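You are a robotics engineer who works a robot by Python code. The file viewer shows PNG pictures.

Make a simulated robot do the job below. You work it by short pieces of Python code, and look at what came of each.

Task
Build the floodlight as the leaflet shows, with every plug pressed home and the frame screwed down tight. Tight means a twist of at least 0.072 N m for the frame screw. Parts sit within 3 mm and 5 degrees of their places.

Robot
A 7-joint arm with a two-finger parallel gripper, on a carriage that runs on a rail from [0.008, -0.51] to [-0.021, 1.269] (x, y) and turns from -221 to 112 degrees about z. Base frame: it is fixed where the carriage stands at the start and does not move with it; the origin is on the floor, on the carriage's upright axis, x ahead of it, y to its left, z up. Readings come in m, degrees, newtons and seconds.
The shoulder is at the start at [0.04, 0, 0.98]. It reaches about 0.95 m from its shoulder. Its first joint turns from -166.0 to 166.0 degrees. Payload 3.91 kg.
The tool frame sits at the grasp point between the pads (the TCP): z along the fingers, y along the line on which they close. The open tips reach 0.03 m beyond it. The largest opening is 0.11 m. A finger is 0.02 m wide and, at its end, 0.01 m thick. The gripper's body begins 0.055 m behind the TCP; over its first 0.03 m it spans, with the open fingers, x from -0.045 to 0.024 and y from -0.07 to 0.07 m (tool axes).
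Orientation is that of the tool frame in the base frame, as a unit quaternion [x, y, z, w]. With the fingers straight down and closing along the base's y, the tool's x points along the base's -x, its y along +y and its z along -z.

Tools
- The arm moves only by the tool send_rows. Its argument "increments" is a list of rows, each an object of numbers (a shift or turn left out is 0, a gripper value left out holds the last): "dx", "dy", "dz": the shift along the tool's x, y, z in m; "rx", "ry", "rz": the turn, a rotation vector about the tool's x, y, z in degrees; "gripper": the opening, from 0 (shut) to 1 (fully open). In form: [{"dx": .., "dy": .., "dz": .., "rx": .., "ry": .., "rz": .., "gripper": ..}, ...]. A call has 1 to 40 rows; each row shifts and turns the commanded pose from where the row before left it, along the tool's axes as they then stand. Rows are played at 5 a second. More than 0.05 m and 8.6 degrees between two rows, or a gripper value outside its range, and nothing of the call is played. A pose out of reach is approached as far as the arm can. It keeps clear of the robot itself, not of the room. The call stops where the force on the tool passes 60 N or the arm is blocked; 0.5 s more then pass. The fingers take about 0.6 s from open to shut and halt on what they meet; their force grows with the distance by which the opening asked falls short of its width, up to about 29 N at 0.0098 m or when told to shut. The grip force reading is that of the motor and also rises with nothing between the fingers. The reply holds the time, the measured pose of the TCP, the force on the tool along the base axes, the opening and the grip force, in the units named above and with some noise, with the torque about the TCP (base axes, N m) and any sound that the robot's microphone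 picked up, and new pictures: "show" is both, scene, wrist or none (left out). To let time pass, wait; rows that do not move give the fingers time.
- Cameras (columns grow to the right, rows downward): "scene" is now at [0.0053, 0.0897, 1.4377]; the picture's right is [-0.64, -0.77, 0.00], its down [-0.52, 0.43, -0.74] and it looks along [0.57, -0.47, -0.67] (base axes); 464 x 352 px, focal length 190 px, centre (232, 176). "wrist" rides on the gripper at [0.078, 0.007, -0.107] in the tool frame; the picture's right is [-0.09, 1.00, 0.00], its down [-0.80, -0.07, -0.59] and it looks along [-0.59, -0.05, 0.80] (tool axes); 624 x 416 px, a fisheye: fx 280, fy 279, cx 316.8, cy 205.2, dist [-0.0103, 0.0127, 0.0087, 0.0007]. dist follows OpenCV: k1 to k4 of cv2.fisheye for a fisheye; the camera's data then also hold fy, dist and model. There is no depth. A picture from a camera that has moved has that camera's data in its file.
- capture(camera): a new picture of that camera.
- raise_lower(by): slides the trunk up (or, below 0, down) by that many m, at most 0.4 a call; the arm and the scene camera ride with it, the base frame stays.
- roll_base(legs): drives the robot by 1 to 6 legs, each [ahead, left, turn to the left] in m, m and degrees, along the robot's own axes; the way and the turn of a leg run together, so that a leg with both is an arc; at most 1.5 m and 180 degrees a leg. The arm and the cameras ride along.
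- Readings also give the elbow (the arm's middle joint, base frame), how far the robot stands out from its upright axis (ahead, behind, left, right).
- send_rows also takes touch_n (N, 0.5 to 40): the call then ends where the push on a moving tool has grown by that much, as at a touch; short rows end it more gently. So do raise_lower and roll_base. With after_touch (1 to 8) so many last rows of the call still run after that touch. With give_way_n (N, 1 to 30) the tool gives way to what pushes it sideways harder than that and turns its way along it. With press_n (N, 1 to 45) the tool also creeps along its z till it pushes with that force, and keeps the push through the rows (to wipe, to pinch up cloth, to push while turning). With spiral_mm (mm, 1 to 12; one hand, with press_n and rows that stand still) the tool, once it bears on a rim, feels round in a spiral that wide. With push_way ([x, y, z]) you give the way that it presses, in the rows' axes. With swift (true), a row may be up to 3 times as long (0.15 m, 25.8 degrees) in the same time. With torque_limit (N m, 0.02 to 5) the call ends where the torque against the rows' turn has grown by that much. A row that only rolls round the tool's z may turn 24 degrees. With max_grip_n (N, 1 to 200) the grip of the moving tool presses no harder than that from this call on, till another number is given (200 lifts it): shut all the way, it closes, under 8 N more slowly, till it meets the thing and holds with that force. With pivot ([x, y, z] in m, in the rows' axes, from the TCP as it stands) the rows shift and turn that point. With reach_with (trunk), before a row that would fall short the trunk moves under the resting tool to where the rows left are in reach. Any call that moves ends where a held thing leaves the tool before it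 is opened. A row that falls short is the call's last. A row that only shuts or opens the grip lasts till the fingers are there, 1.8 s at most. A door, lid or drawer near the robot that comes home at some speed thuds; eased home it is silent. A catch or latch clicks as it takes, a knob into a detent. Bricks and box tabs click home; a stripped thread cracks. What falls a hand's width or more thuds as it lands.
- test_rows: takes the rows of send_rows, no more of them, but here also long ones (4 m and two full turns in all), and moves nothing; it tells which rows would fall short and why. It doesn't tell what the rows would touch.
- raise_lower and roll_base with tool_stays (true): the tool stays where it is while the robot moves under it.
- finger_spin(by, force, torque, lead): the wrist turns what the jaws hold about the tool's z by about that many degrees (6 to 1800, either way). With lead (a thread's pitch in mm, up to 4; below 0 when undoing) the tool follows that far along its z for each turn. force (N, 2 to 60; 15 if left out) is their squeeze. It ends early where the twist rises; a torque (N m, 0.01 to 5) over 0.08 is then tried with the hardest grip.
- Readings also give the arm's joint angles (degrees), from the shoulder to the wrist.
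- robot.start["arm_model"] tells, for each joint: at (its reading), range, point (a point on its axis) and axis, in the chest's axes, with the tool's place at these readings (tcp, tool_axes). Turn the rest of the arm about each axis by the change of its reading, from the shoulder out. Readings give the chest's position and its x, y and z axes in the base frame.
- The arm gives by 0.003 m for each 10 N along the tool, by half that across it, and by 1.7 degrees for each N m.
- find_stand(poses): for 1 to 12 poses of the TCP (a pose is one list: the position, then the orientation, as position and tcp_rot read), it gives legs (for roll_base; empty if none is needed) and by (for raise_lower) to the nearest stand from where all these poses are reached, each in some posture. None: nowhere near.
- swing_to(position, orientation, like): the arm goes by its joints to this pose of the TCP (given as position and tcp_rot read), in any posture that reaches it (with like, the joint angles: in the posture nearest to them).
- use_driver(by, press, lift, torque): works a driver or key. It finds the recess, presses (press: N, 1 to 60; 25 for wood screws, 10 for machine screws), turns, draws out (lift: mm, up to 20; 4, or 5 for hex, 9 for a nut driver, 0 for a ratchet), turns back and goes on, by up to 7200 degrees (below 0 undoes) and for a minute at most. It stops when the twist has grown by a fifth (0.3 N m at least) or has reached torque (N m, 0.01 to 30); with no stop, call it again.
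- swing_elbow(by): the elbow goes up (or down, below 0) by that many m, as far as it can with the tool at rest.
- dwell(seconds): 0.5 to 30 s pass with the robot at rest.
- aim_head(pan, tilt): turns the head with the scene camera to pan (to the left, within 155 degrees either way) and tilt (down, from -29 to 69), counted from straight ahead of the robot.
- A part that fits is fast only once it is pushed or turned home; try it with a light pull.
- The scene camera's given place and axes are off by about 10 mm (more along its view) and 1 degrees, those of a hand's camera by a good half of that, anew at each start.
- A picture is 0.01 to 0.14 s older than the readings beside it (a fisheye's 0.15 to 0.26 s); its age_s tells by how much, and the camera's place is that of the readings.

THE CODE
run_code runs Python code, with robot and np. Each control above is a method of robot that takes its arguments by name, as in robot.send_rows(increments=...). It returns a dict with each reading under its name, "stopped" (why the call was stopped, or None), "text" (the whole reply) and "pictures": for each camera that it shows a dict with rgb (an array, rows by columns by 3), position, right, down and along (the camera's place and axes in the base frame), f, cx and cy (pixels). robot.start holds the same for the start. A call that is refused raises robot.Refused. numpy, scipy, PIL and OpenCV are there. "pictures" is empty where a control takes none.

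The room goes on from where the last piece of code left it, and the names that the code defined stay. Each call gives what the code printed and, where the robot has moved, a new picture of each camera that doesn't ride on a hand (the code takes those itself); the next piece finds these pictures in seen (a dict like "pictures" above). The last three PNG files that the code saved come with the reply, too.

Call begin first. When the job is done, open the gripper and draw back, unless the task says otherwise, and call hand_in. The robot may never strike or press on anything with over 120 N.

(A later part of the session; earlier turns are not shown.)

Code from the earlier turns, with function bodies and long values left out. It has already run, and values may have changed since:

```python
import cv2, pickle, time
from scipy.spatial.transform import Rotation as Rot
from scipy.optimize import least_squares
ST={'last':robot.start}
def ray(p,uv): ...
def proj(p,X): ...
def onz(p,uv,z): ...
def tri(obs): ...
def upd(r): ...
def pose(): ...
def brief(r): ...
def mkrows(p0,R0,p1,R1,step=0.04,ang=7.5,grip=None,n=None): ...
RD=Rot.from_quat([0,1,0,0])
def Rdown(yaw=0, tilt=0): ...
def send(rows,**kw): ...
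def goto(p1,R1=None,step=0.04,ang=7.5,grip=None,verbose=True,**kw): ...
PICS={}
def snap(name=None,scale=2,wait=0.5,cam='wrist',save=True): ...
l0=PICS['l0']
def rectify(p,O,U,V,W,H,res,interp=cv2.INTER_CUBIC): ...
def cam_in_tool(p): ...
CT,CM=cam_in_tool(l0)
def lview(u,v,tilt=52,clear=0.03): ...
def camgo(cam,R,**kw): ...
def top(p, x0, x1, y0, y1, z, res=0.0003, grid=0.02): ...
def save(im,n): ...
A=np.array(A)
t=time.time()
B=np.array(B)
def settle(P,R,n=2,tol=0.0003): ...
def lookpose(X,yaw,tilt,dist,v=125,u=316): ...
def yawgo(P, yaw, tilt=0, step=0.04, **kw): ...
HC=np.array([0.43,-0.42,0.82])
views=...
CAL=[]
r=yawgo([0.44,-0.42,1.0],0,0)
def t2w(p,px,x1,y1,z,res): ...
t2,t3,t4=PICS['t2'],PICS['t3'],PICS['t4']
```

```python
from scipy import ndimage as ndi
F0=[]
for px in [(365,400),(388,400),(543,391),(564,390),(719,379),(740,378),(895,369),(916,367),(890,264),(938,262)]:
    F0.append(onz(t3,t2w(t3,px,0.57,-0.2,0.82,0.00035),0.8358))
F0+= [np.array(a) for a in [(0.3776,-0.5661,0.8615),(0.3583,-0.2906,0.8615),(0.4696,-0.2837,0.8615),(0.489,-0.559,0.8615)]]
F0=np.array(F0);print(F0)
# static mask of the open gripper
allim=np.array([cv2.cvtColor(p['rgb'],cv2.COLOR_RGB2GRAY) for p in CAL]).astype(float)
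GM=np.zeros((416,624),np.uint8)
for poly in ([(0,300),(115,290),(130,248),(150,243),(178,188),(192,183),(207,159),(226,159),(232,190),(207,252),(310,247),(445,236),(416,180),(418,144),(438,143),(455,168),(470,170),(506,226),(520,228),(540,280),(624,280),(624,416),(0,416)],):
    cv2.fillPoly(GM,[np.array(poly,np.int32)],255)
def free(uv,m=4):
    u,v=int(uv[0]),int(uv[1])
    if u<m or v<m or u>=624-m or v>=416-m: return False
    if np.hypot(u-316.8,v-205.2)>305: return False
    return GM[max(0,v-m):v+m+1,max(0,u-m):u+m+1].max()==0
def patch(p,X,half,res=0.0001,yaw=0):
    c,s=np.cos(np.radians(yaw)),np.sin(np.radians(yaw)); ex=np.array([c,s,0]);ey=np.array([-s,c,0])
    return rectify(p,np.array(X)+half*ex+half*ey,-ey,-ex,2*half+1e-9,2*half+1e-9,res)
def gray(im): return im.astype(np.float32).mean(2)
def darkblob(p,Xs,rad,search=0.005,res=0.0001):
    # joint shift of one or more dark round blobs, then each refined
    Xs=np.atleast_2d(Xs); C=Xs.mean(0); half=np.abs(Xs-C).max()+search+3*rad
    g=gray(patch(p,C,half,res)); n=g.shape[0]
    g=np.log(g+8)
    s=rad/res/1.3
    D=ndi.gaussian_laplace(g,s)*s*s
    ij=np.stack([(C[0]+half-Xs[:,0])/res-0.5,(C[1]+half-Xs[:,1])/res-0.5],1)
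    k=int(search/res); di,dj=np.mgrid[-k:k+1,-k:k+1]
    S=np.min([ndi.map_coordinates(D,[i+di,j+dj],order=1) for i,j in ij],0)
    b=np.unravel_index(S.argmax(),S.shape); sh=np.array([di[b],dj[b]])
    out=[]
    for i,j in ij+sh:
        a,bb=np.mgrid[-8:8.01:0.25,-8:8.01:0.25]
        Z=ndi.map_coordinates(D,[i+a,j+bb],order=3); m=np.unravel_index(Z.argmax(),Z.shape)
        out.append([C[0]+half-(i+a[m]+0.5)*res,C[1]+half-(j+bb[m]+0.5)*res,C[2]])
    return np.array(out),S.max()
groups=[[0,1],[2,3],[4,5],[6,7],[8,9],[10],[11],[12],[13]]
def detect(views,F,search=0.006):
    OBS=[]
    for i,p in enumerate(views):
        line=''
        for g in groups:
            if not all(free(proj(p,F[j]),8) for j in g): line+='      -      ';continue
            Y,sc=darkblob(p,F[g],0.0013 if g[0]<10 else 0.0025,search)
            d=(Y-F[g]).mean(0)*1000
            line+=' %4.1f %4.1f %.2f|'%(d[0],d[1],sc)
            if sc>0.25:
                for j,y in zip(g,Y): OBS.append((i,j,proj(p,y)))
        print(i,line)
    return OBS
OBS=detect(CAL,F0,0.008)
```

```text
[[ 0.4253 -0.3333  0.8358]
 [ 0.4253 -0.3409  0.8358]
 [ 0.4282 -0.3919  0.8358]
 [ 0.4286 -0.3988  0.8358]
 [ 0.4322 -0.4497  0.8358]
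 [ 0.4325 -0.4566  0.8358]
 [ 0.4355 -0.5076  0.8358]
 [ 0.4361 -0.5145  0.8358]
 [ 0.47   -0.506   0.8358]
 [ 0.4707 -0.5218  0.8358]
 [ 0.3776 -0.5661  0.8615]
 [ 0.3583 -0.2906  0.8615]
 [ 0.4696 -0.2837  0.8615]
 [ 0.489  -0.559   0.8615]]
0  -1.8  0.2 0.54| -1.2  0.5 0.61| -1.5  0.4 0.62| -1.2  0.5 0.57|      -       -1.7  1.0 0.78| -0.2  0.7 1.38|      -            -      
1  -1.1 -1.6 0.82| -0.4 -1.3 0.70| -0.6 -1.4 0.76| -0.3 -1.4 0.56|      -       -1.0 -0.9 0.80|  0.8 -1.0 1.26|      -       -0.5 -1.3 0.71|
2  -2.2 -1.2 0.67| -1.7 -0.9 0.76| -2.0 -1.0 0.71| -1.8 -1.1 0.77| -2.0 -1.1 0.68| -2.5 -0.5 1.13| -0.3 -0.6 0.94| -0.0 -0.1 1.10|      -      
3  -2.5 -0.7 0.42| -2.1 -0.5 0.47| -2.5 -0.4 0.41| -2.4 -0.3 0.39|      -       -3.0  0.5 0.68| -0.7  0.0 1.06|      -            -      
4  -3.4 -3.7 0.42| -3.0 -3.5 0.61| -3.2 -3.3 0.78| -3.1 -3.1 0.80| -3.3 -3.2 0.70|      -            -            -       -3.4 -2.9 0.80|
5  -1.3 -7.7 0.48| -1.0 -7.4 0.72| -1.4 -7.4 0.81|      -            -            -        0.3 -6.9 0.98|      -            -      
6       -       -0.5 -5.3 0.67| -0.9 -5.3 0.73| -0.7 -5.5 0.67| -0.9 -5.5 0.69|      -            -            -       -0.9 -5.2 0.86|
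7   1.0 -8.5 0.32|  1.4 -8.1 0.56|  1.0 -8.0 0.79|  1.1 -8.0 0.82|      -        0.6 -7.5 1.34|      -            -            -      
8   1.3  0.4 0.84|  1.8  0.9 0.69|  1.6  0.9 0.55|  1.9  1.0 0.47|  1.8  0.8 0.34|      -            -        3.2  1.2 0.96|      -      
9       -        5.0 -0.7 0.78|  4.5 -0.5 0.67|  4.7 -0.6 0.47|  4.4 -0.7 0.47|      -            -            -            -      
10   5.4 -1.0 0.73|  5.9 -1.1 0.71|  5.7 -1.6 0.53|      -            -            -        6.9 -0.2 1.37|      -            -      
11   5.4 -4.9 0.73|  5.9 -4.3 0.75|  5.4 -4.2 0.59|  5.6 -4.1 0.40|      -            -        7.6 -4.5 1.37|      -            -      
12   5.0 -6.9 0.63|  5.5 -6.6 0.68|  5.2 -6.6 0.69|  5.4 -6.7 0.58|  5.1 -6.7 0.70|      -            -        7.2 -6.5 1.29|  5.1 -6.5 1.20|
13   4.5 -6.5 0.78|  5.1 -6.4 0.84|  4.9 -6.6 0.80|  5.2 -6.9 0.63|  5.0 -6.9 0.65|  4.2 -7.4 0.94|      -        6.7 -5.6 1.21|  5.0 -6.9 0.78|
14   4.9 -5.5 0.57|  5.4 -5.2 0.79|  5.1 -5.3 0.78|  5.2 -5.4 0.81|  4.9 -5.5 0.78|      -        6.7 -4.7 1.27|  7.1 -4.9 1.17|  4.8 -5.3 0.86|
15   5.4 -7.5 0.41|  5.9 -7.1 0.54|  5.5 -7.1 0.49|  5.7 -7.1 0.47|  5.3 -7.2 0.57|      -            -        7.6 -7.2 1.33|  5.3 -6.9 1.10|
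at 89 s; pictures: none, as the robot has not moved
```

```python
def camT(p,src,x):
    if src=='cam':
        pos=p['position'];M=np.stack([p['right'],p['down'],p['along']],1)
        M=Rot.from_matrix(M).as_matrix()
    elif src=='tcp':
        P,R=p['tcp']; pos=P+R.apply(CT); M=R.as_matrix()@Rot.from_matrix(CM).as_matrix()
    q=dict(p); q['position']=pos+M@x[:3]; M2=M@Rot.from_rotvec(x[3:6]).as_matrix()
    q['right'],q['down'],q['along']=M2.T
    return q
def ba(src,views,OBS,F0,intr=False):
    def res(x):
        cams=[camT(p,src,x) for p in views]; F=x[9:].reshape(-1,3)
        if intr:
            for c in cams: c['f']=c['f']*(1+x[6]); c['fy']=c['fy']*(1+x[6]); c['cx']+=x[7]*100; c['cy']+=x[8]*100
        return np.concatenate([proj(cams[i],F[j])-uv for i,j,uv in OBS]+[x[6:9]*(1 if intr else 1000)])
    s=least_squares(res,np.r_[np.zeros(9),F0.ravel()],x_scale=0.001)
    e=s.fun[:-3].reshape(-1,2)
    print(src,'rms',np.sqrt((e**2).mean()),'t',s.x[:3]*1000,'r',np.degrees(s.x[3:6]),s.x[6:9])
    for i in range(len(views)):
        m=[k for k,o in enumerate(OBS) if o[0]==i]; print('  ',i,e[m].mean(0).round(2),e[m].std(0).round(2),end=';')
    print()
    return s.x
xc=ba('cam',CAL,OBS,F0); xt=ba('tcp',CAL,OBS,F0); xi=ba('cam',CAL,OBS,F0,True)
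print(xc[9:].reshape(-1,3)); print(xt[9:].reshape(-1,3))
```

```text
cam rms 0.5691007512946933 t [-1.3792  3.2302  3.9337] r [ 0.3198 -0.4024  0.1748] [ 0.  0. -0.]
   0 [-1.05  0.05] [0.21 0.13];   1 [ 0.4  -0.49] [0.14 0.18];   2 [0.92 0.59] [0.22 0.15];   3 [0.11 0.31] [0.52 0.16];   4 [-0.89  0.06] [0.18 0.16];   5 [-0.08  0.57] [0.2  0.14];   6 [ 0.73 -0.88] [0.07 0.15];   7 [-0.03  0.17] [0.19 0.18];   8 [-0.08  0.05] [0.04 0.18];   9 [-0.04 -0.3 ] [0.2  0.09];   10 [-0.73  0.2 ] [0.2  0.25];   11 [-0.22 -0.97] [0.3  0.21];   12 [-0.25  0.11] [0.24 0.08];   13 [ 0.38 -0.26] [0.1  0.21];   14 [0.91 0.52] [0.14 0.22];   15 [-0.74  0.02] [0.37 0.08];
tcp rms 0.6943342524175913 t [-1.8353  1.5994  2.0532] r [-0.127   0.0287 -0.5682] [-0. -0. -0.]
   0 [ 1.35 -0.58] [0.33 0.22];   1 [0.55 0.43] [0.24 0.25];   2 [-1.07 -0.37] [0.2  0.16];   3 [ 0.32 -0.26] [0.32 0.36];   4 [-0.93  0.19] [0.2  0.11];   5 [-0.53 -0.37] [0.19 0.07];   6 [0.46 0.24] [0.24 0.27];   7 [0.31 0.29] [0.42 0.11];   8 [-0.66  0.33] [0.27 0.32];   9 [ 0.86 -0.94] [0.2  0.12];   10 [-1.18  0.3 ] [0.18 0.27];   11 [ 1.69 -0.73] [0.38 0.31];   12 [-0.23  0.66] [0.18 0.16];   13 [0.23 0.08] [0.14 0.28];   14 [-0.23 -0.17] [0.47 0.28];   15 [-0.49  0.5 ] [0.32 0.28];
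cam rms 0.56413232477733 t [-1.0609  4.0785  1.6169] r [0.0384 0.1651 0.2095] [0.0085 0.0309 0.0216]
   0 [-1.07  0.04] [0.22 0.14];   1 [ 0.36 -0.45] [0.13 0.18];   2 [0.92 0.59] [0.25 0.08];   3 [0.11 0.31] [0.47 0.21];   4 [-0.85  0.05] [0.22 0.16];   5 [-0.04  0.58] [0.17 0.23];   6 [ 0.74 -0.91] [0.11 0.17];   7 [-0.03  0.22] [0.16 0.17];   8 [-0.09  0.08] [0.05 0.18];   9 [-0.03 -0.31] [0.19 0.04];   10 [-0.74  0.15] [0.25 0.27];   11 [-0.2  -0.98] [0.29 0.17];   12 [-0.26  0.08] [0.24 0.09];   13 [ 0.41 -0.25] [0.19 0.18];   14 [0.86 0.53] [0.15 0.19];   15 [-0.7  0. ] [0.3  0.13];
[[ 0.427  -0.3379  0.8347]
 [ 0.4274 -0.3448  0.8347]
 [ 0.4303 -0.3956  0.8349]
 [ 0.4307 -0.4025  0.8349]
 [ 0.4336 -0.4531  0.835 ]
 [ 0.434  -0.4601  0.835 ]
 [ 0.4369 -0.5107  0.8349]
 [ 0.4374 -0.5177  0.8349]
 [ 0.4708 -0.5092  0.8351]
 [ 0.4717 -0.525   0.8352]
 [ 0.3782 -0.5685  0.8605]
 [ 0.3626 -0.294   0.8604]
 [ 0.4737 -0.2875  0.8601]
 [ 0.4895 -0.5614  0.8613]]
[[ 0.4256 -0.3367  0.8356]
 [ 0.426  -0.3437  0.8356]
 [ 0.4297 -0.3945  0.8356]
 [ 0.4302 -0.4015  0.8355]
 [ 0.4339 -0.4524  0.8354]
 [ 0.4344 -0.4594  0.8354]
 [ 0.438  -0.5104  0.8353]
 [ 0.4386 -0.5174  0.8353]
 [ 0.4722 -0.5084  0.8348]
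 [ 0.4734 -0.5244  0.835 ]
 [ 0.3802 -0.5688  0.8619]
 [ 0.3605 -0.2944  0.862 ]
 [ 0.4719 -0.285   0.8606]
 [ 0.492  -0.5616  0.8602]]
at 89 s; pictures: none, as the robot has not moved
```

```python
F1=(xc[9:].reshape(-1,3))
def setpose(p,pos,M):
    q=dict(p); q['position']=pos; q['right'],q['down'],q['along']=M.T; return q
def getM(p): return np.stack([p['right'],p['down'],p['along']],1)
def perturb(p,x): return setpose(p,p['position']+x[:3],Rot.from_rotvec(x[3:6]).as_matrix()@getM(p))
def freeba(views,OBS,F0):
    n=len(views); nf=len(F0)
    base=[camT(p,'cam',xc) for p in views]
    def res(x):
        cams=[perturb(base[i],x[6*i:6*i+6]) for i in range(n)]; F=x[6*n:].reshape(-1,3)
        return np.concatenate([(proj(cams[i],F[j])-uv)/0.1 for i,j,uv in OBS]+[np.r_[x[6*i:6*i+3]/0.001,x[6*i+3:6*i+6]/np.radians(0.15)] for i in range(n)])
    s=least_squares(res,np.r_[np.zeros(6*n),F0.ravel()],x_scale=0.001)
    print('px rms',np.sqrt((s.fun[:2*len(OBS)]**2).mean())*0.1)
    return [perturb(base[i],s.x[6*i:6*i+6]) for i in range(n)],s.x[6*n:].reshape(-1,3),s.x[:6*n].reshape(-1,6)
CALT,F2,dx=freeba(CAL,OBS,F1)
print(np.c_[dx[:,:3]*1000,np.degrees(dx[:,3:])]); print(F2)
def pnp(p,F=None,grp=None,verbose=False,search=0.004):
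    F=F2 if F is None else F
    q=camT(p,'cam',xc); ob=[]
    for g in (groups if grp is None else grp):
        if not all(free(proj(q,F[j]),8) for j in g): continue
        Y,sc=darkblob(q,F[g],0.0013 if g[0]<10 else 0.0025,search)
        if sc>0.25: ob+=[(j,proj(q,y)) for j,y in zip(g,Y)]
    def res(x):
        c=perturb(q,x); return np.r_[np.concatenate([(proj(c,F[j])-uv)/0.1 for j,uv in ob]),x[:3]/0.002,x[3:]/np.radians(0.15)]
    s=least_squares(res,np.zeros(6),x_scale=0.001,loss='soft_l1',f_scale=2)
    if verbose: print('pnp n',len(ob),'rms',np.sqrt((s.fun[:-6]**2).mean())*0.1,s.x[:3]*1000,np.degrees(s.x[3:]))
    return perturb(q,s.x)
goto([0.45,-0.43,0.93],Rdown(0,-8),verbose=False)
L=[]
for i,row in enumerate([{},{'dx':0.001},{'dx':0.001},{'dy':0.001},{'dy':0.001},{'dx':-0.002,'dy':-0.002},{'dx':0.01},{'dx':-0.01},{'dy':0.03},{'dy':-0.03}]):
    send([row,{}]); p=snap(); q=pnp(p,verbose=False); c=camT(p,'cam',xc)
    L.append(np.r_[pose()[0],c['position'],q['position']]); print(row,(L[-1]-L[0])*1000,ST['last']['joint angles'])
```

```text
px rms 0.056782015388160814
[[-0.1742 -0.9624 -0.3001  0.0237 -0.1093 -0.082 ]
 [-0.8701 -0.5278  0.4725  0.2149 -0.17   -0.1078]
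 [ 0.1711 -0.1351  0.6205  0.2117 -0.0755 -0.005 ]
 [ 0.8178  0.3277 -1.1888 -0.1118 -0.143   0.0524]
 [ 0.776  -1.3073  0.2022  0.1909  0.0611 -0.0268]
 [ 0.7091  0.3439 -0.0409  0.0687  0.1292  0.0931]
 [-0.5751 -1.2836  0.0817  0.1392  0.045  -0.0432]
 [-0.2455 -0.1531  0.0616  0.1241 -0.0331  0.0865]
 [-0.0377  0.4645  0.1888 -0.1426 -0.0211 -0.0531]
 [-0.4671  0.5575  0.6036 -0.048  -0.0531  0.0924]
 [-0.5045  0.1299 -0.8724 -0.1002  0.0569 -0.0432]
 [ 0.4878  1.1258  0.6696 -0.1054 -0.0321 -0.021 ]
 [-0.352   0.2899 -0.2179 -0.0399  0.0242 -0.0086]
 [ 0.4613  0.4162  0.062  -0.2002  0.0549 -0.0868]
 [ 0.3249  0.2992  0.3827 -0.2528  0.2393  0.0142]
 [-0.5219  0.4145 -0.7253  0.0341  0.073  -0.0001]]
[[ 0.4271 -0.338   0.8353]
 [ 0.4274 -0.345   0.8354]
 [ 0.4303 -0.3956  0.8354]
 [ 0.4307 -0.4025  0.8354]
 [ 0.4336 -0.4531  0.8354]
 [ 0.4339 -0.4601  0.8355]
 [ 0.4368 -0.5106  0.8355]
 [ 0.4373 -0.5176  0.8355]
 [ 0.4706 -0.5092  0.8356]
 [ 0.4715 -0.525   0.8358]
 [ 0.3783 -0.5679  0.8612]
 [ 0.3628 -0.2943  0.861 ]
 [ 0.4736 -0.2881  0.861 ]
 [ 0.4891 -0.5617  0.8613]]
{} [0. 0. 0. 0. 0. 0. 0. 0. 0.] [-35.4, 20.7, -48.2, 115.5, 16.0, 59.5, -20.1]
{'dx': 0.001} [-1.5     1.1     1.     -1.0971  1.1056  0.8017 -1.3779  0.9579 -0.6417] [-35.6, 20.6, -48.2, 115.7, 15.9, 59.3, -20.0]
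{'dx': 0.001} [-2.2    -0.8    -0.4    -1.2042 -1.3038  1.3934 -1.8754  0.1396 -0.6127] [-35.5, 20.5, -48.2, 115.8, 15.8, 59.3, -20.0]
{'dy': 0.001} [-2.4     2.5    -0.2    -1.5052  0.8971  0.0904 -1.7245  1.8444 -0.5724] [-35.7, 20.5, -48.2, 115.8, 15.9, 59.3, -19.8]
{'dy': 0.001} [-1.5     2.9    -0.6    -1.4001  1.7018  0.1979 -1.7916  3.2448 -0.6075] [-35.9, 20.4, -48.1, 115.9, 15.8, 59.3, -19.6]
{'dx': -0.002, 'dy': -0.002} [-1.1     0.7     0.6     0.0959 -0.3015  1.1915  0.3098  0.5968 -0.4399] [-35.3, 20.8, -48.0, 115.4, 16.0, 59.5, -20.0]
{'dx': 0.01} [-9.      0.8     2.4    -8.9062 -0.7146  1.099  -8.7016  0.4776  0.9133] [-36.2, 19.3, -48.5, 117.0, 14.9, 59.0, -19.3]
{'dx': -0.01} [ 0.2    -1.5     0.8     0.1023 -1.1968  0.1026 -0.2461 -1.2882 -0.6157] [-35.0, 20.7, -47.9, 115.5, 15.9, 59.4, -20.2]
{'dy': 0.03} [ 0.3    29.3    -1.5     2.0993 27.5986  0.0996  1.6059 28.9011 -1.4821] [-38.0, 20.5, -46.6, 115.5, 16.0, 59.4, -16.0]
{'dy': -0.03} [ 0.5    -0.1     1.5     0.8972 -1.2054  1.3983  0.8172  0.2393 -0.1254] [-34.5, 20.6, -47.1, 115.3, 15.6, 59.5, -19.6]
at 101 s; pictures: scene
```

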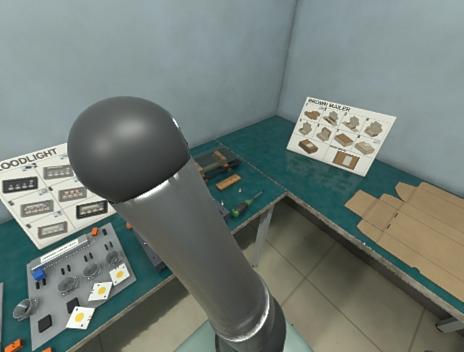

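```python
r=upd(robot.swing_elbow(by=0.1)); print(r['joint angles'],r['elbow']); brief(r)
# mount of the true camera in the tool frame
MM=np.mean([cam_in_tool(p)[1] for p in CAL],0); MM=Rot.from_matrix(MM).as_matrix(); TT=np.mean([cam_in_tool(p)[0] for p in CAL],0)
print(TT,MM)
Ts=[];Ms=[]
for q in CALT:
    a,b=cam_in_tool(q);Ts.append(a);Ms.append(b)
CT2=np.mean(Ts,0);CM2=Rot.from_matrix(np.mean(Ms,0)).as_matrix(); print(CT2,np.std(Ts,0),CM2)
def tool_of(q):
    R=getM(q)@CM2.T; return q['position']-R@CT2,Rot.from_matrix(R)
goto([0.45,-0.43,0.915],Rdown(0,-8),verbose=False)
L=[]
for i,row in enumerate([{},{},{'dx':0.001},{'dx':0.001},{'dy':0.001},{'dy':0.001},{'dx':-0.002,'dy':-0.002},{'dx':0.01},{'dx':-0.01},{'dy':0.03},{'dy':-0.03},{'dz':-0.02},{'dz':0.02}]):
    send([row,{}]); p=snap(); q=pnp(p,verbose=False); P,R=tool_of(q)
    L.append(np.r_[pose()[0],P,P+R.apply([0,0,0.07]),np.degrees((R*RD.inv()).as_rotvec())/1000]); print(row,((L[-1]-L[0])*1000).round(2))
```

```text
[-27.4, 18.4, -38.1, 115.3, 11.6, 58.7, -15.8] [0.1896, -0.3492, 1.3314]
t 101.8 pos [0.4508, -0.4304, 0.9313] q [0.001, 0.998, -0.001, -0.07] F [0.5, -0.3, -0.2] M [0.04, 0.02, 0.0] w 0.1103 gf 0.0 stop: None
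  >> out of reach, approached as far as the arm can: row 1
[ 0.0779  0.0071 -0.1065] [[-0.0882 -0.8006 -0.5926]
 [ 0.9961 -0.0707 -0.0526]
 [ 0.0002 -0.595   0.8038]]
[ 0.0733  0.0049 -0.1052] [0.0009 0.0011 0.0009] [[-0.0946 -0.8026 -0.589 ]
 [ 0.9955 -0.0747 -0.0582]
 [ 0.0027 -0.5918  0.8061]]
{} [0. 0. 0. 0. 0. 0. 0. 0. 0. 0. 0. 0.]
{} [ 0.    0.    0.   -0.02  0.03  0.   -0.01  0.02  0.   -0.01 -0.01 -0.  ]
{'dx': 0.001} [-0.5  -0.8   0.9  -0.65 -0.84 -0.   -0.62 -0.81 -0.01  0.02 -0.03  0.01]
{'dx': 0.001} [-2.    0.3  -0.9  -1.89  0.25 -0.05 -1.85  0.23 -0.05 -0.01 -0.03 -0.01]
{'dy': 0.001} [-1.7   1.2   1.3  -2.66  0.86  0.94 -2.64  0.83  0.93 -0.03 -0.02 -0.01]
{'dy': 0.001} [-1.1   2.8   1.8  -2.83  2.31  0.97 -2.78  2.28  0.97 -0.03 -0.04 -0.02]
{'dx': -0.002, 'dy': -0.002} [-0.3  -0.4   0.1  -1.11 -0.48 -0.09 -1.13 -0.49 -0.09 -0.01  0.01 -0.01]
{'dx': 0.01} [-11.2    0.2    0.9  -11.08  -1.02   0.8  -11.03  -1.03   0.79  -0.01  -0.05  -0.02]
{'dx': -0.01} [-0.1  -1.2  -1.4  -0.58 -1.01 -1.07 -0.52 -1.07 -1.08 -0.05 -0.05 -0.01]
{'dy': 0.03} [-0.5  26.3  -2.1  -0.32 26.96 -1.07 -0.24 27.01 -1.08  0.03 -0.07 -0.02]
{'dy': -0.03} [-0.1  -1.2  -0.4   0.21 -1.37 -0.66  0.29 -1.41 -0.67 -0.04 -0.06 -0.  ]
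{'dz': -0.02} [ 2.6  -0.5  21.5   2.82 -0.87 19.88  2.89 -0.93 19.87 -0.05 -0.05 -0.02]
{'dz': 0.02} [-0.8   0.6  -0.1  -1.59 -0.01 -1.09 -1.5  -0.06 -1.1  -0.04 -0.07 -0.  ]
at 117 s; pictures: scene
```

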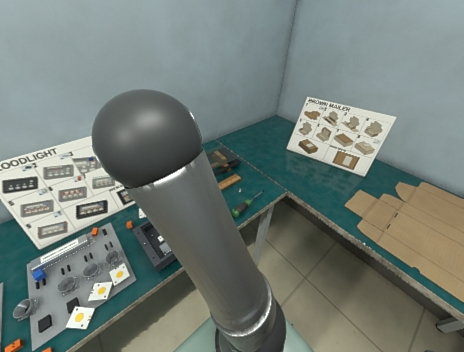

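```python
L=[]
tests=[[{}],[{'dy':0.0001}],[{'dy':0.0001}],[{'dy':0.0002}],[{'dy':0.0003}],[{'dy':0.0003}],[{'dy':0.0005}],[{'dy':0.0005}],[{'dy':-0.0001}]*10,[{'dy':-0.0001}]*10,[{'dx':0.0002}]*5,[{'dx':-0.0002}]*5,[{'dx':0.0004}]*5,[{'dx':-0.0004}]*5,[{'gripper':0.97}],[{'gripper':1}]]
for rows in tests:
    send(rows+[{}]); p=snap(); q=pnp(p,verbose=False); P,R=tool_of(q)
    L.append(np.r_[pose()[0],P]); print(len(rows),rows[0],((L[-1]-L[max(0,len(L)-2)])*1000).round(2))
```

```text
1 {} [0. 0. 0. 0. 0. 0.]
1 {'dy': 0.0001} [ 0.    0.    0.   -0.03  0.   -0.  ]
1 {'dy': 0.0001} [0.   0.   0.   0.02 0.01 0.  ]
1 {'dy': 0.0002} [ 0.1   1.   -0.6   0.7   0.72 -0.08]
1 {'dy': 0.0003} [-0.8  -0.4   0.4  -0.02  0.09  0.97]
1 {'dy': 0.0003} [ 0.    0.    0.   -0.   -0.02  0.  ]
1 {'dy': 0.0005} [ 0.7   0.8   2.3  -0.14  1.41  0.98]
1 {'dy': 0.0005} [ 0.    0.    0.    0.01 -0.03 -0.  ]
10 {'dy': -0.0001} [-0.8  -1.   -1.2  -0.65 -0.78 -0.97]
10 {'dy': -0.0001} [-0.1  -1.1   0.    0.58 -1.59  0.62]
5 {'dx': 0.0002} [ 1.2  -0.1   0.    0.07  0.02 -0.51]
5 {'dx': -0.0002} [-0.4   1.7  -1.3  -0.69  0.54 -0.09]
5 {'dx': 0.0004} [-2.5  -1.8   1.5  -1.59 -0.41  0.65]
5 {'dx': -0.0004} [ 1.    0.8  -0.3   1.8  -0.26  0.09]
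1 {'gripper': 0.97} [ 0.    0.    0.   -0.03 -0.01 -0.02]
1 {'gripper': 1} [0.   0.   0.   0.02 0.01 0.  ]
at 140 s; pictures: scene
```

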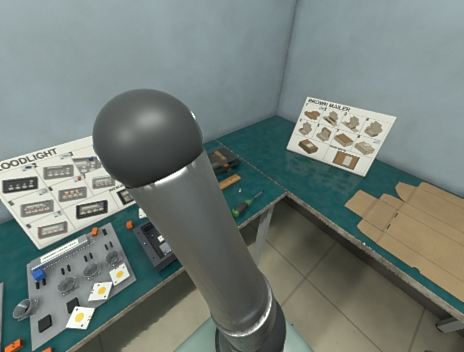

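```python
goto([0.45,-0.43,0.915],Rdown(0,0),verbose=False)
L=[]
for row in [{}]+[{'dy':0.00025}]*12+[{'dx':0.00025}]*10+[{'dz':0.00025}]*10:
    send([row,{}]); p=snap(); q=pnp(p,verbose=False); P,R=tool_of(q)
    L.append(np.r_[P,np.degrees((R*RD.inv()).as_rotvec())/1000]); print(row,((L[-1]-L[0])*1000).round(2),ST['last']['joint angles'],ST['last']['chest position'])
```

```text
{} [0. 0. 0. 0. 0. 0.] [-26.4, 15.5, -36.2, 121.1, 12.5, 47.1, -16.3] [0.0067, -0.3993, 0.9804]
{'dy': 0.00025} [ 0.02  0.    0.02  0.    0.   -0.01] [-26.4, 15.5, -36.2, 121.1, 12.5, 47.1, -16.3] [0.0067, -0.3993, 0.9804]
{'dy': 0.00025} [-0.01  0.03  0.03 -0.01 -0.01 -0.01] [-26.4, 15.5, -36.2, 121.1, 12.5, 47.1, -16.3] [0.0067, -0.3993, 0.9804]
{'dy': 0.00025} [ 0.64  0.77  0.01  0.01  0.02 -0.  ] [-26.5, 15.6, -36.1, 121.0, 12.6, 47.1, -16.2] [0.0067, -0.3993, 0.9804]
{'dy': 0.00025} [ 0.01 -0.02  0.03  0.02  0.01 -0.  ] [-26.4, 15.5, -36.1, 121.1, 12.5, 47.1, -16.3] [0.0067, -0.3993, 0.9804]
{'dy': 0.00025} [-0.01 -0.    0.05  0.01 -0.01 -0.01] [-26.4, 15.5, -36.1, 121.1, 12.5, 47.1, -16.3] [0.0067, -0.3993, 0.9804]
{'dy': 0.00025} [-0.16  1.34  0.07  0.03 -0.   -0.01] [-26.6, 15.5, -36.1, 121.1, 12.5, 47.1, -16.1] [0.0067, -0.3993, 0.9804]
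{'dy': 0.00025} [-0.13  1.35  0.07  0.03  0.   -0.01] [-26.6, 15.5, -36.1, 121.1, 12.5, 47.1, -16.1] [0.0067, -0.3993, 0.9804]
{'dy': 0.00025} [-0.13  1.35  0.04  0.04  0.   -0.01] [-26.6, 15.5, -36.1, 121.1, 12.5, 47.1, -16.1] [0.0067, -0.3993, 0.9804]
{'dy': 0.00025} [-0.14  1.37  0.05  0.03  0.   -0.01] [-26.6, 15.5, -36.1, 121.1, 12.5, 47.1, -16.1] [0.0067, -0.3993, 0.9804]
{'dy': 0.00025} [-1.51  1.14  0.04  0.06  0.02  0.  ] [-26.6, 15.3, -36.1, 121.4, 12.3, 47.0, -16.0] [0.0067, -0.3993, 0.9804]
{'dy': 0.00025} [-1.5   1.14  0.03  0.06  0.02 -0.  ] [-26.6, 15.3, -36.1, 121.3, 12.3, 47.0, -16.0] [0.0067, -0.3993, 0.9804]
{'dy': 0.00025} [-1.52  1.16  0.05  0.05  0.01 -0.  ] [-26.6, 15.3, -36.1, 121.3, 12.3, 47.0, -16.0] [0.0067, -0.3993, 0.9804]
{'dx': 0.00025} [-1.5   1.14  0.04  0.06  0.01 -0.  ] [-26.6, 15.3, -36.1, 121.3, 12.3, 47.0, -16.0] [0.0067, -0.3993, 0.9804]
{'dx': 0.00025} [-1.52  1.14  0.04  0.06  0.01 -0.  ] [-26.6, 15.3, -36.1, 121.3, 12.3, 47.0, -16.0] [0.0067, -0.3993, 0.9804]
{'dx': 0.00025} [-1.51  1.13  0.04  0.06  0.01 -0.  ] [-26.6, 15.3, -36.1, 121.3, 12.3, 47.0, -16.0] [0.0067, -0.3993, 0.9804]
{'dx': 0.00025} [-1.5   1.14  0.04  0.06  0.02  0.  ] [-26.6, 15.3, -36.1, 121.3, 12.3, 47.0, -16.0] [0.0067, -0.3993, 0.9804]
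{'dx': 0.00025} [-1.49  1.14  0.05  0.06  0.02 -0.  ] [-26.6, 15.3, -36.1, 121.3, 12.3, 47.0, -16.0] [0.0067, -0.3993, 0.9804]
{'dx': 0.00025} [-1.52  1.15  0.04  0.05  0.   -0.  ] [-26.6, 15.3, -36.1, 121.3, 12.3, 47.0, -16.0] [0.0067, -0.3993, 0.9804]
{'dx': 0.00025} [-1.72  2.65  0.11  0.02 -0.02 -0.01] [-26.8, 15.2, -36.1, 121.4, 12.3, 47.0, -15.8] [0.0067, -0.3993, 0.9804]
{'dx': 0.00025} [-1.7   2.63  0.08  0.02 -0.01 -0.01] [-26.8, 15.2, -36.1, 121.4, 12.3, 47.0, -15.8] [0.0067, -0.3993, 0.9804]
{'dx': 0.00025} [-1.68  2.62  0.09  0.03 -0.01 -0.01] [-26.8, 15.2, -36.1, 121.4, 12.3, 47.0, -15.8] [0.0067, -0.3993, 0.9804]
{'dx': 0.00025} [-2.34  1.81  0.07  0.04 -0.01 -0.01] [-26.7, 15.1, -36.1, 121.5, 12.3, 46.9, -15.9] [0.0067, -0.3993, 0.9804]
{'dz': 0.00025} [-1.69  2.63 -0.91  0.01  0.   -0.01] [-26.7, 15.3, -36.0, 121.5, 12.4, 46.8, -15.9] [0.0067, -0.3993, 0.9804]
{'dz': 0.00025} [-2.32  1.76 -1.98  0.05  0.03 -0.01] [-26.6, 15.4, -36.0, 121.6, 12.5, 46.6, -16.1] [0.0067, -0.3993, 0.9804]
{'dz': 0.00025} [-2.29  1.75 -1.94  0.06  0.03 -0.01] [-26.6, 15.4, -36.0, 121.6, 12.5, 46.6, -16.1] [0.0067, -0.3993, 0.9804]
{'dz': 0.00025} [-2.28  1.75 -1.96  0.07  0.05 -0.  ] [-26.6, 15.4, -36.0, 121.6, 12.5, 46.6, -16.1] [0.0067, -0.3993, 0.9804]
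{'dz': 0.00025} [-2.29  1.75 -1.94  0.07  0.03 -0.  ] [-26.6, 15.4, -36.0, 121.6, 12.5, 46.6, -16.1] [0.0067, -0.3993, 0.9804]
{'dz': 0.00025} [-2.28  1.77 -0.91  0.05  0.02 -0.01] [-26.7, 15.2, -36.1, 121.6, 12.3, 46.8, -16.0] [0.0067, -0.3993, 0.9804]
{'dz': 0.00025} [-1.98  1.33 -1.51  0.05  0.   -0.  ] [-26.5, 15.4, -36.0, 121.5, 12.4, 46.7, -16.1] [0.0067, -0.3993, 0.9804]
{'dz': 0.00025} [-1.96  1.33 -1.51  0.04 -0.01  0.  ] [-26.5, 15.4, -36.0, 121.5, 12.4, 46.7, -16.1] [0.0067, -0.3993, 0.9804]
{'dz': 0.00025} [-1.95  1.31 -1.51  0.05  0.    0.  ] [-26.5, 15.4, -36.0, 121.5, 12.4, 46.7, -16.1] [0.0067, -0.3993, 0.9804]
{'dz': 0.00025} [-1.95  1.32 -1.52  0.04  0.01  0.  ] [-26.5, 15.4, -36.0, 121.5, 12.4, 46.7, -16.1] [0.0067, -0.3993, 0.9804]
at 174 s; pictures: scene
```

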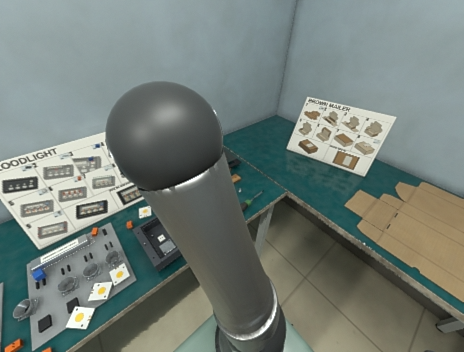

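```python
H0=F2[10:].mean(0); d=(F2[11]-F2[10])+(F2[12]-F2[13]); HY=np.degrees(np.arctan2(-d[0],d[1])); print(H0,HY)
HR=Rot.from_euler('z',HY,degrees=True)
def toH(X):
    X=np.array(X,float); o=HR.inv().apply(X-np.r_[H0[:2],0]); return o
def frH(h): return HR.apply(np.array(h,float))+np.r_[H0[:2],0]
print(toH(F2)*1000)
def topH(p,x0,x1,y0,y1,z,res=0.0002,grid=0.01,gain=1,gamma=1):
    im=rectify(p,frH([x1,y1,z]),HR.apply([0,-1,0]),HR.apply([-1,0,0]),y1-y0+1e-9,x1-x0+1e-9,res)
    im=np.clip(255*(im/255.*gain)**gamma,0,255).astype(np.uint8).copy()
    if grid:
        for x in np.arange(np.ceil(x0/grid)*grid,x1,grid):
            v=int(round((x1-x)/res)); cv2.line(im,(0,v),(10,v),(255,255,0),1); cv2.putText(im,'%d'%round(x*1000),(12,v+4),0,0.4,(255,255,0),1)
        for y in np.arange(np.ceil(y0/grid)*grid,y1,grid):
            u=int(round((y1-y)/res)); cv2.line(im,(u,0),(u,10),(255,255,0),1); cv2.putText(im,'%d'%round(y*1000),(u-12,22),0,0.4,(255,255,0),1)
    return im
save(topH(CALT[2],-0.1,0.1,-0.16,0.16,0.861,0.0002,gamma=0.6),'r0')
save(topH(CALT[13],-0.1,0.1,-0.16,0.16,0.861,0.0002,gamma=0.6),'r1')
```

```text
[ 0.426  -0.428   0.8611] 3.2471264264232724
[[   6.177    89.7655  835.3442]
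 [   6.138    82.8033  835.358 ]
 [   6.1364   32.1055  835.4102]
 [   6.1459   25.1472  835.3564]
 [   6.1475  -25.5122  835.4438]
 [   6.1415  -32.4687  835.479 ]
 [   6.1396  -83.1296  835.4673]
 [   6.1886  -90.1194  835.4582]
 [  39.9343  -83.5859  835.5944]
 [  39.9394  -99.4463  835.7993]
 [ -55.4873 -136.976   861.2337]
 [ -55.4764  137.0667  861.0092]
 [  55.4764  136.979   861.0163]
 [  55.4873 -137.0696  861.3405]]
at 174 s; pictures: r0.png, r1.png
```

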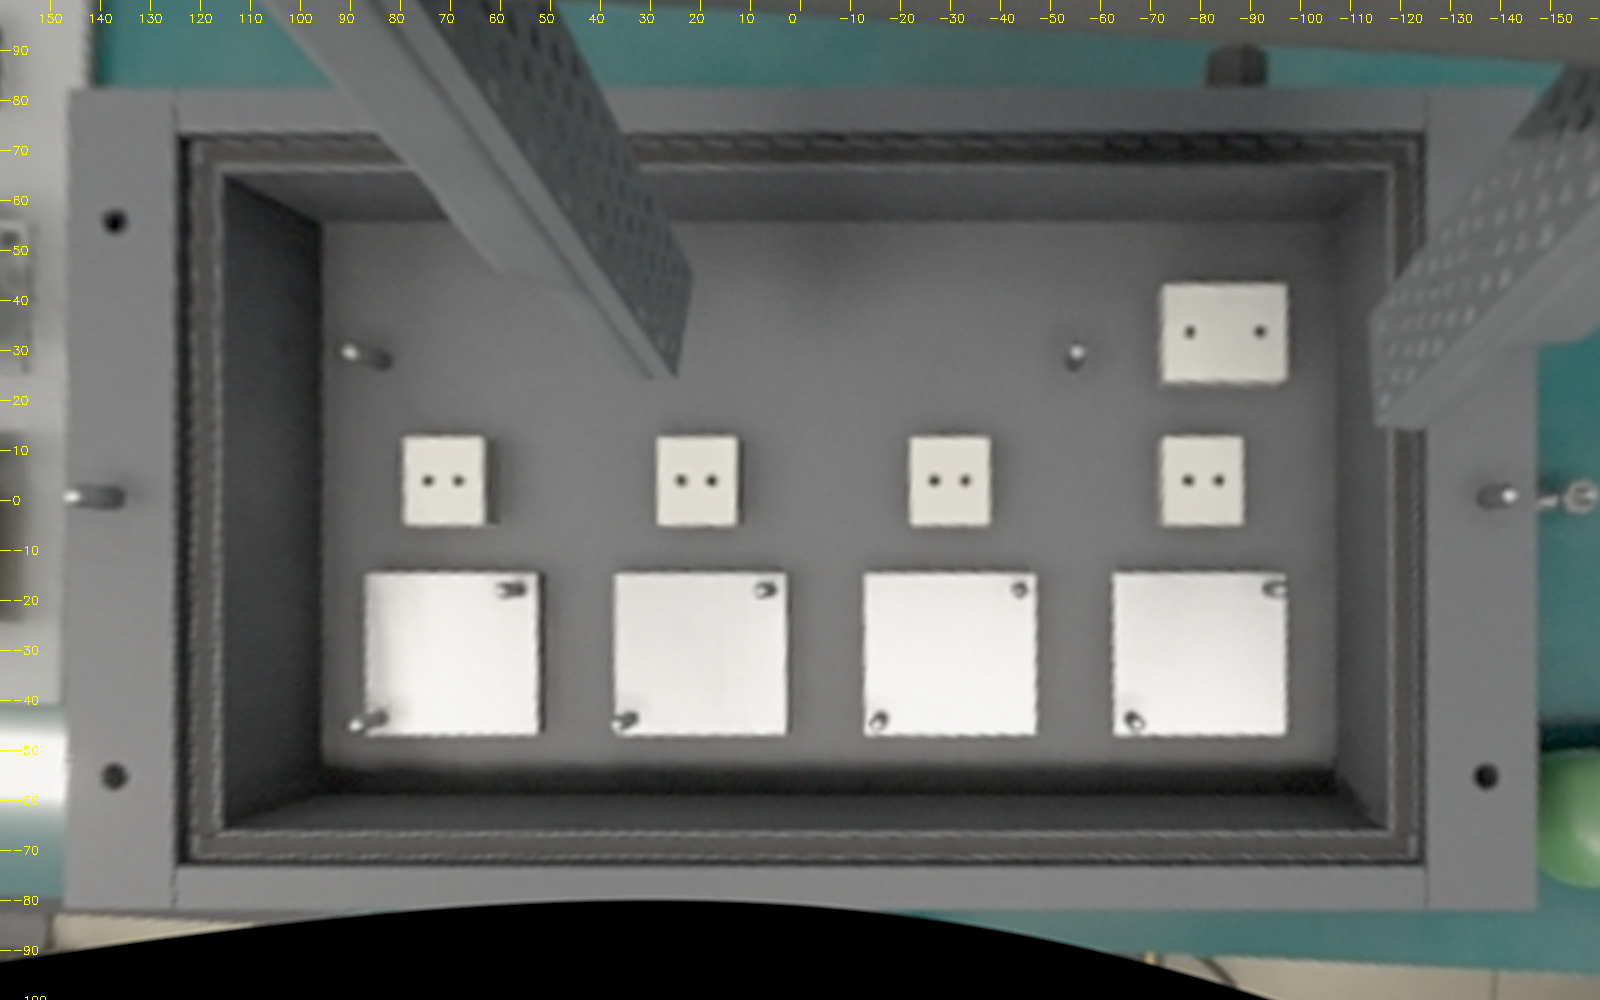

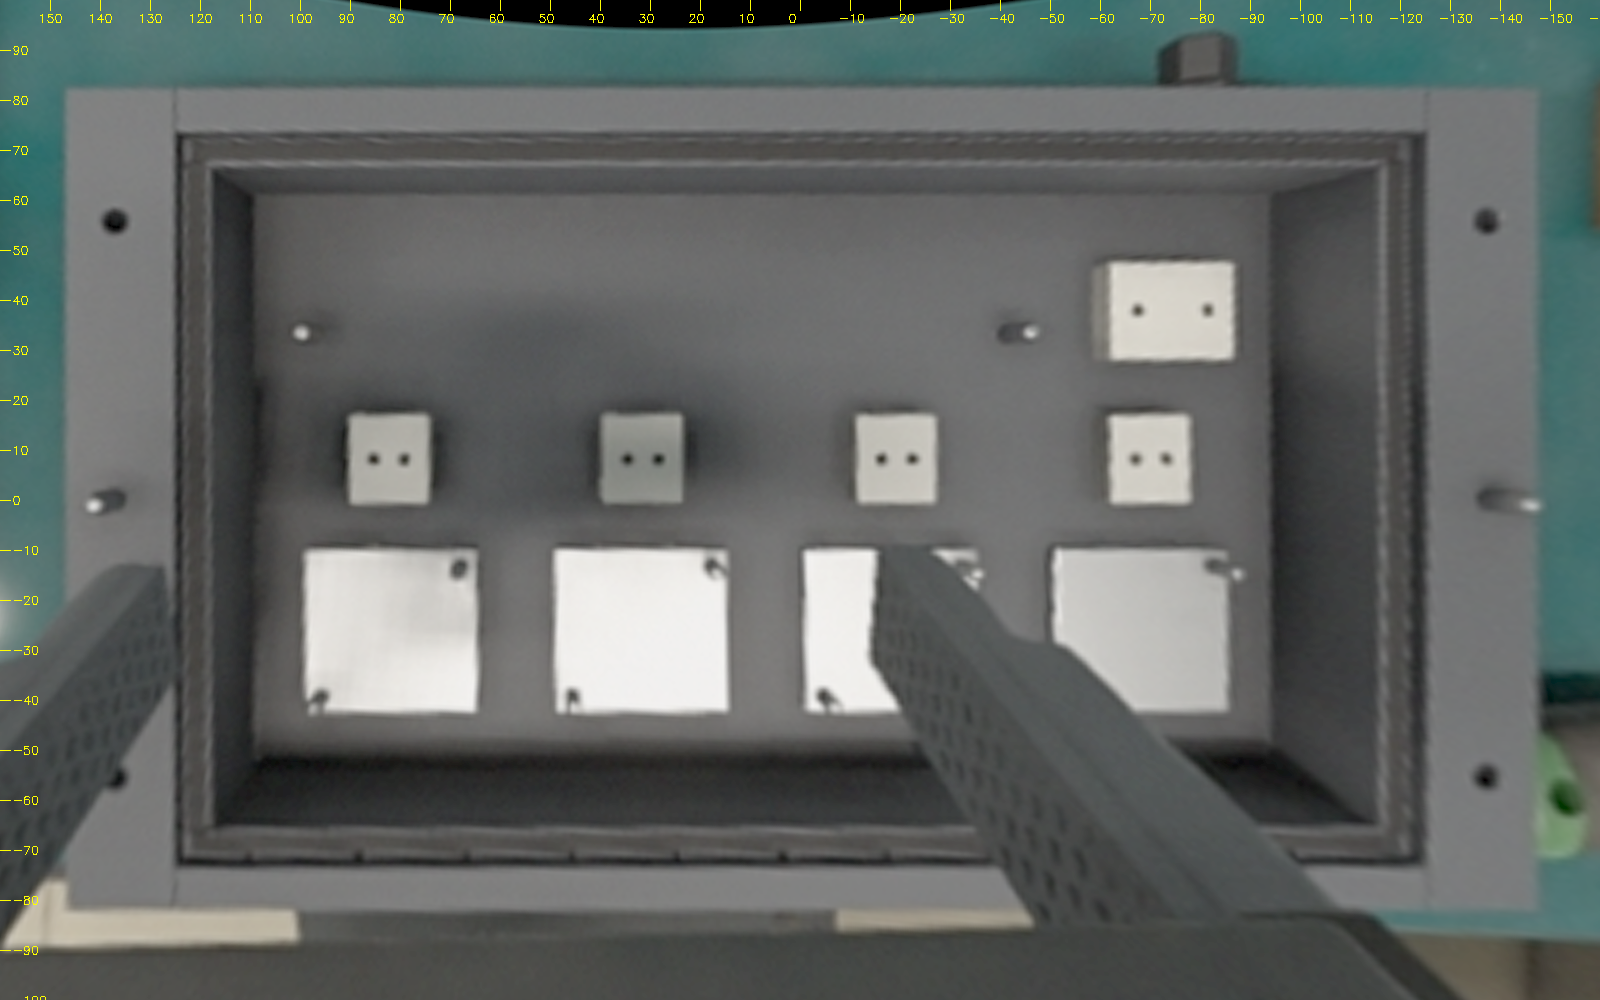

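```python
def h2w(p,px,x1,y1,z,res): return proj(p,frH([x1-px[1]*res,y1-px[0]*res,z]))
for n,a,b in [('pad1 lb',(365,573),(304,549)),('pad1 rf',(540,735),(477,712)),('pad2 lb',(614,573),(555,549)),('pad2 rf',(787,735),(728,712)),('pad4 lb',(1113,573),(1053,549)),('pad4 rf',(1286,735),(1228,712)),
  ('floor bl',(322,221),(254,193)),('floor br',(1337,221),(1272,193)),('ledge bl',(224,173),(213,168)),('ledge br',(1390,171),(1379,168)),('dpeg l tip',(350,352),(301,332)),('dpeg r tip',(1077,352),(1031,332)),
  ('dpeg l base',(384,359),(303,335)),('dpeg r base',(1074,362),(1005,333)),('pin l',(72,497),(94,505)),('pin r',(1510,496),(1532,505)),('peg base',(768,590),(712,567)),('peg tip',(759,590),(721,574)),('sock lb',(657,437),(600,414)),('sock rf',(738,524),(683,503)),('bsock lb',(1162,284),(1110,262)),('bsock rf',(1287,381),(1235,360))]:
    X,e=tri([(CALT[2],h2w(CALT[2],a,0.1,0.16,0.861,0.0002)),(CALT[13],h2w(CALT[13],b,0.1,0.16,0.861,0.0002))])
    print(n,(toH(X)*1000).round(1),e[0])
def cam(p): return camT(p,'cam',xc)
# median orthophoto at pad height
ims=[]
for q in CALT:
    x0,x1,y0,y1=-0.065,0.07,-0.125,0.125;res=0.00016
    im=topH(q,x0,x1,y0,y1,0.8295,res,grid=0).astype(float)
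    qq=dict(q); qq['rgb']=np.repeat((255-GM)[...,None],3,2)
    m=topH(qq,x0,x1,y0,y1,0.8295,res,grid=0)[...,0]>250
    im[~m]=np.nan; ims.append(im)
med=np.nanmedian(ims,0); save(np.nan_to_num(med).astype(np.uint8),'r0')
```

```text
pad1 lb [-14.9 106.6 831.7] [-0.  0.]
pad1 rf [-52.7  66.6 830.7] [ 0.1 -0.1]
pad2 lb [-14.8  48.6 832.4] [-0.   0.1]
pad2 rf [-52.3   8.8 832.3] [-0.  0.]
pad4 lb [-14.9 -66.6 831.4] [-0.  0.]
pad4 rf [ -52.3 -106.4  832.3] [-0.  0.]
floor bl [ 68.1 119.3 827.7] [-0.   0.1]
floor br [  68.1 -119.9  827.9] [-0.   0.1]
ledge bl [ 67.4 119.1 856.3] [-0.   0.1]
ledge br [  67.6 -119.9  856.5] [ 0.  -0.2]
dpeg l tip [ 34.9 105.6 838.1] [-0.   0.1]
dpeg r tip [ 34.8 -57.6 838.9] [-0.   0.2]
dpeg l base [ 36.  108.9 821.9] [ 0.3 -0.9]
dpeg r base [ 35.3 -58.1 826. ] [-0.   0.1]
pin l [  0.  137.2 869.5] [-0.  0.]
pin r [   0.1 -136.9  870.1] [ 0. -0.]
peg base [-18.7  12.7 833.9] [-0.   0.1]
peg tip [-18.4  12.5 843.3] [-0.   0.1]
sock lb [ 16.4  38.3 833.6] [-0.  0.]
sock rf [ -3.8  19.4 834.8] [ 0.  -0.1]
bsock lb [ 50.9 -77.2 835.7] [-0.   0.1]
bsock rf [  28.7 -105.5  835.8] [ 0. -0.]
at 174 s; pictures: r0.png
```

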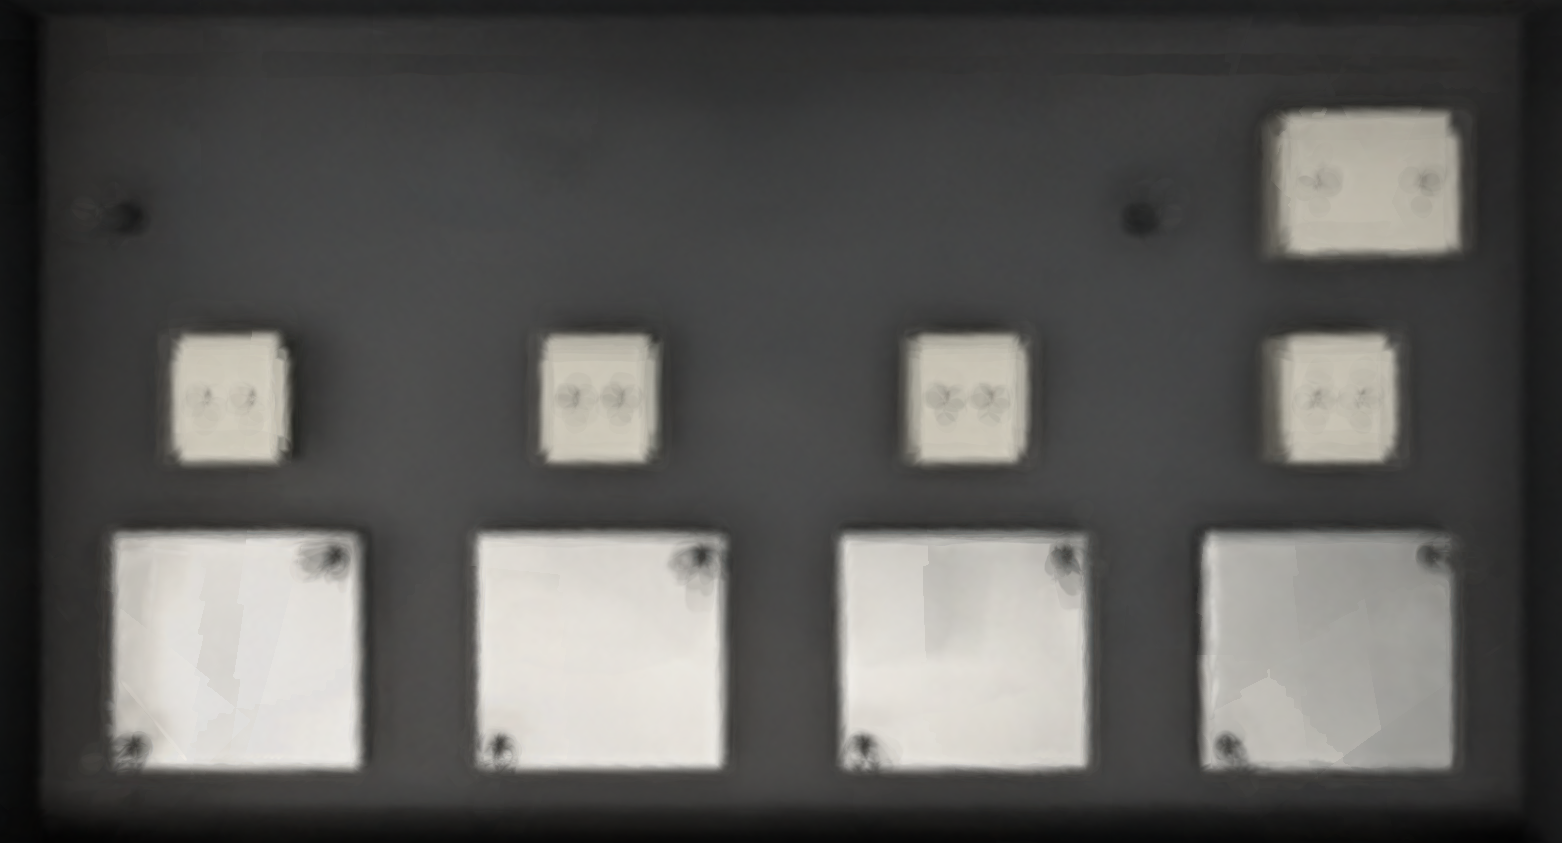

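```python
TRK={'p':None,'R':None,'n':0}
def trk_reset():
    p,R=pose(); TRK.update(p=p,R=R,n=1)
def trk_obs(p,R,w=1.0):
    TRK['n']=min(TRK['n']+w,8); g=w/TRK['n']
    dp=p-TRK['p']; dr=(R*TRK['R'].inv()).as_rotvec()
    if np.linalg.norm(dp)>0.005 or np.linalg.norm(dr)>np.radians(1.0):
        TRK.update(p=np.array(p),R=R,n=1); return
    TRK['p']=TRK['p']+g*dp; TRK['R']=Rot.from_rotvec(dr*g)*TRK['R']
def send(rows,**kw):
    r=None
    for i in range(0,len(rows),40):
        part=rows[i:i+40]
        r=upd(robot.send_rows(increments=part,**kw))
        moved=False
        for row in part:
            t=np.array([row.get(k,0) for k in('dx','dy','dz')]); a=np.radians([row.get(k,0) for k in('rx','ry','rz')])
            if np.abs(t).max()>0 or np.abs(a).max()>0: moved=True
            TRK['p']=TRK['p']+TRK['R'].apply(t); TRK['R']=TRK['R']*Rot.from_rotvec(a)
        special=any(k in kw for k in('press_n','give_way_n','pivot','spiral_mm'))
        if r['stopped'] or special or 'out of reach' in r['text'] or 'touch' in r['text']:
            R=TRK['R']; trk_reset()
            if np.degrees((R.inv()*TRK['R']).magnitude())<0.5: TRK['R']=R
        elif moved and np.linalg.norm(r['ft_force'])<3: trk_obs(*pose())
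        TRK['fresh']=moved or TRK.get('fresh',False)
        if r['stopped']: break
    return r
def cmd(): return TRK['p'].copy(),TRK['R']
def goto(p1,R1=None,step=0.04,ang=7.5,grip=None,verbose=False,pad=1,**kw):
    p0,R0=cmd()
    if R1 is None: R1=R0
    r=send(mkrows(p0,R0,np.array(p1,float),R1,step,ang,grip)+[{}]*pad,**kw)
    if verbose or r['stopped'] or 'out of reach' in r['text']: brief(r)
    return r
def mv(dx=0,dy=0,dz=0,**kw): return goto(TRK['p']+[dx,dy,dz],None,**kw)
def grip(w,wait=2,**kw):
    r=send([{'gripper':float(np.clip(w/0.11,0,1))}]+[{}]*wait,**kw); return r
def snap(name=None,wait=0.6,n=1):
    if wait: upd(robot.dwell(seconds=wait))
    p=robot.capture(camera='wrist')['pictures']['wrist']
    if n>1:
        p['rgb']=np.mean([p['rgb']]+[robot.capture(camera='wrist')['pictures']['wrist']['rgb'] for i in range(n-1)],0).round().astype(np.uint8)
    p['tcp']=pose(); raw=dict(p)
    Pc,Rc=tool_of(camT(p,'cam',xc)); Pt,Rt=pose()
    if TRK.get('fresh') and np.linalg.norm(ST['last']['ft_force'])<3: trk_obs(Pc,Rc); TRK['fresh']=False
    Pk,Rk=cmd()
    if np.linalg.norm(Pk-Pt)<0.004 and np.degrees((Rk.inv()*Rt).magnitude())<0.8:
        P=(Pc+Pt+Pk)/3; R=Rot.from_quat([Rc.as_quat(),Rt.as_quat(),Rk.as_quat()]).mean(weights=[1,0.6,2])
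    else:
        P=(Pc+Pt)/2; R=Rot.from_quat([Rc.as_quat(),Rt.as_quat()]).mean()
    q=setpose(p,P+R.apply(CT2),R.as_matrix()@CM2); q['raw']=raw; q['tool']=(P,R); q['w']=ST['last']['grip_width']
    if name: PICS[name]=q
    return q
def crop(p,u0,v0,u1,v1,s=4,gamma=1):
    im=p['rgb'][v0:v1,u0:u1]; im=cv2.resize(im,None,fx=s,fy=s,interpolation=cv2.INTER_CUBIC)
    return (255*(im/255.)**gamma).astype(np.uint8)
def toolcam(p):
    return setpose(p,CT2.copy(),CM2)
trk_reset()
goto([0.46,-0.42,0.96],Rdown(0,0))
goto([0.50,-0.10,0.93],Rdown(0,0))
ims=[]
for w in [0.11,0.05,0.02,0.0]:
    r=grip(w); p=snap('g%d'%(w*1000)); tc=toolcam(p); ww=r['grip_width']; print(w,ww,r['finger_force'])
    im=crop(p,150,120,480,270,4,0.6).copy()
    for sy in(-1,1):
        for X in [(0.01,sy*ww/2,0.03),(-0.01,sy*ww/2,0.03),(0.01,sy*(ww/2+0.01),0.03),(0.01,sy*ww/2,0),(0.01,sy*(ww/2+0.01),0),(0.01,sy*ww/2,-0.03)]:
            uv=(proj(tc,X)-[150,120])*4; cv2.circle(im,(int(uv[0]),int(uv[1])),3,(255,0,0),-1)
    ims.append(im)
save(np.vstack(ims[:2]),'r0');save(np.vstack(ims[2:]),'r1')
```

```text
0.11 0.1101 0.1
0.05 0.0497 0.1
0.02 0.0196 0.1
0.0 0.0002 22.4
at 183 s; pictures: scene, r0.png, r1.png
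```

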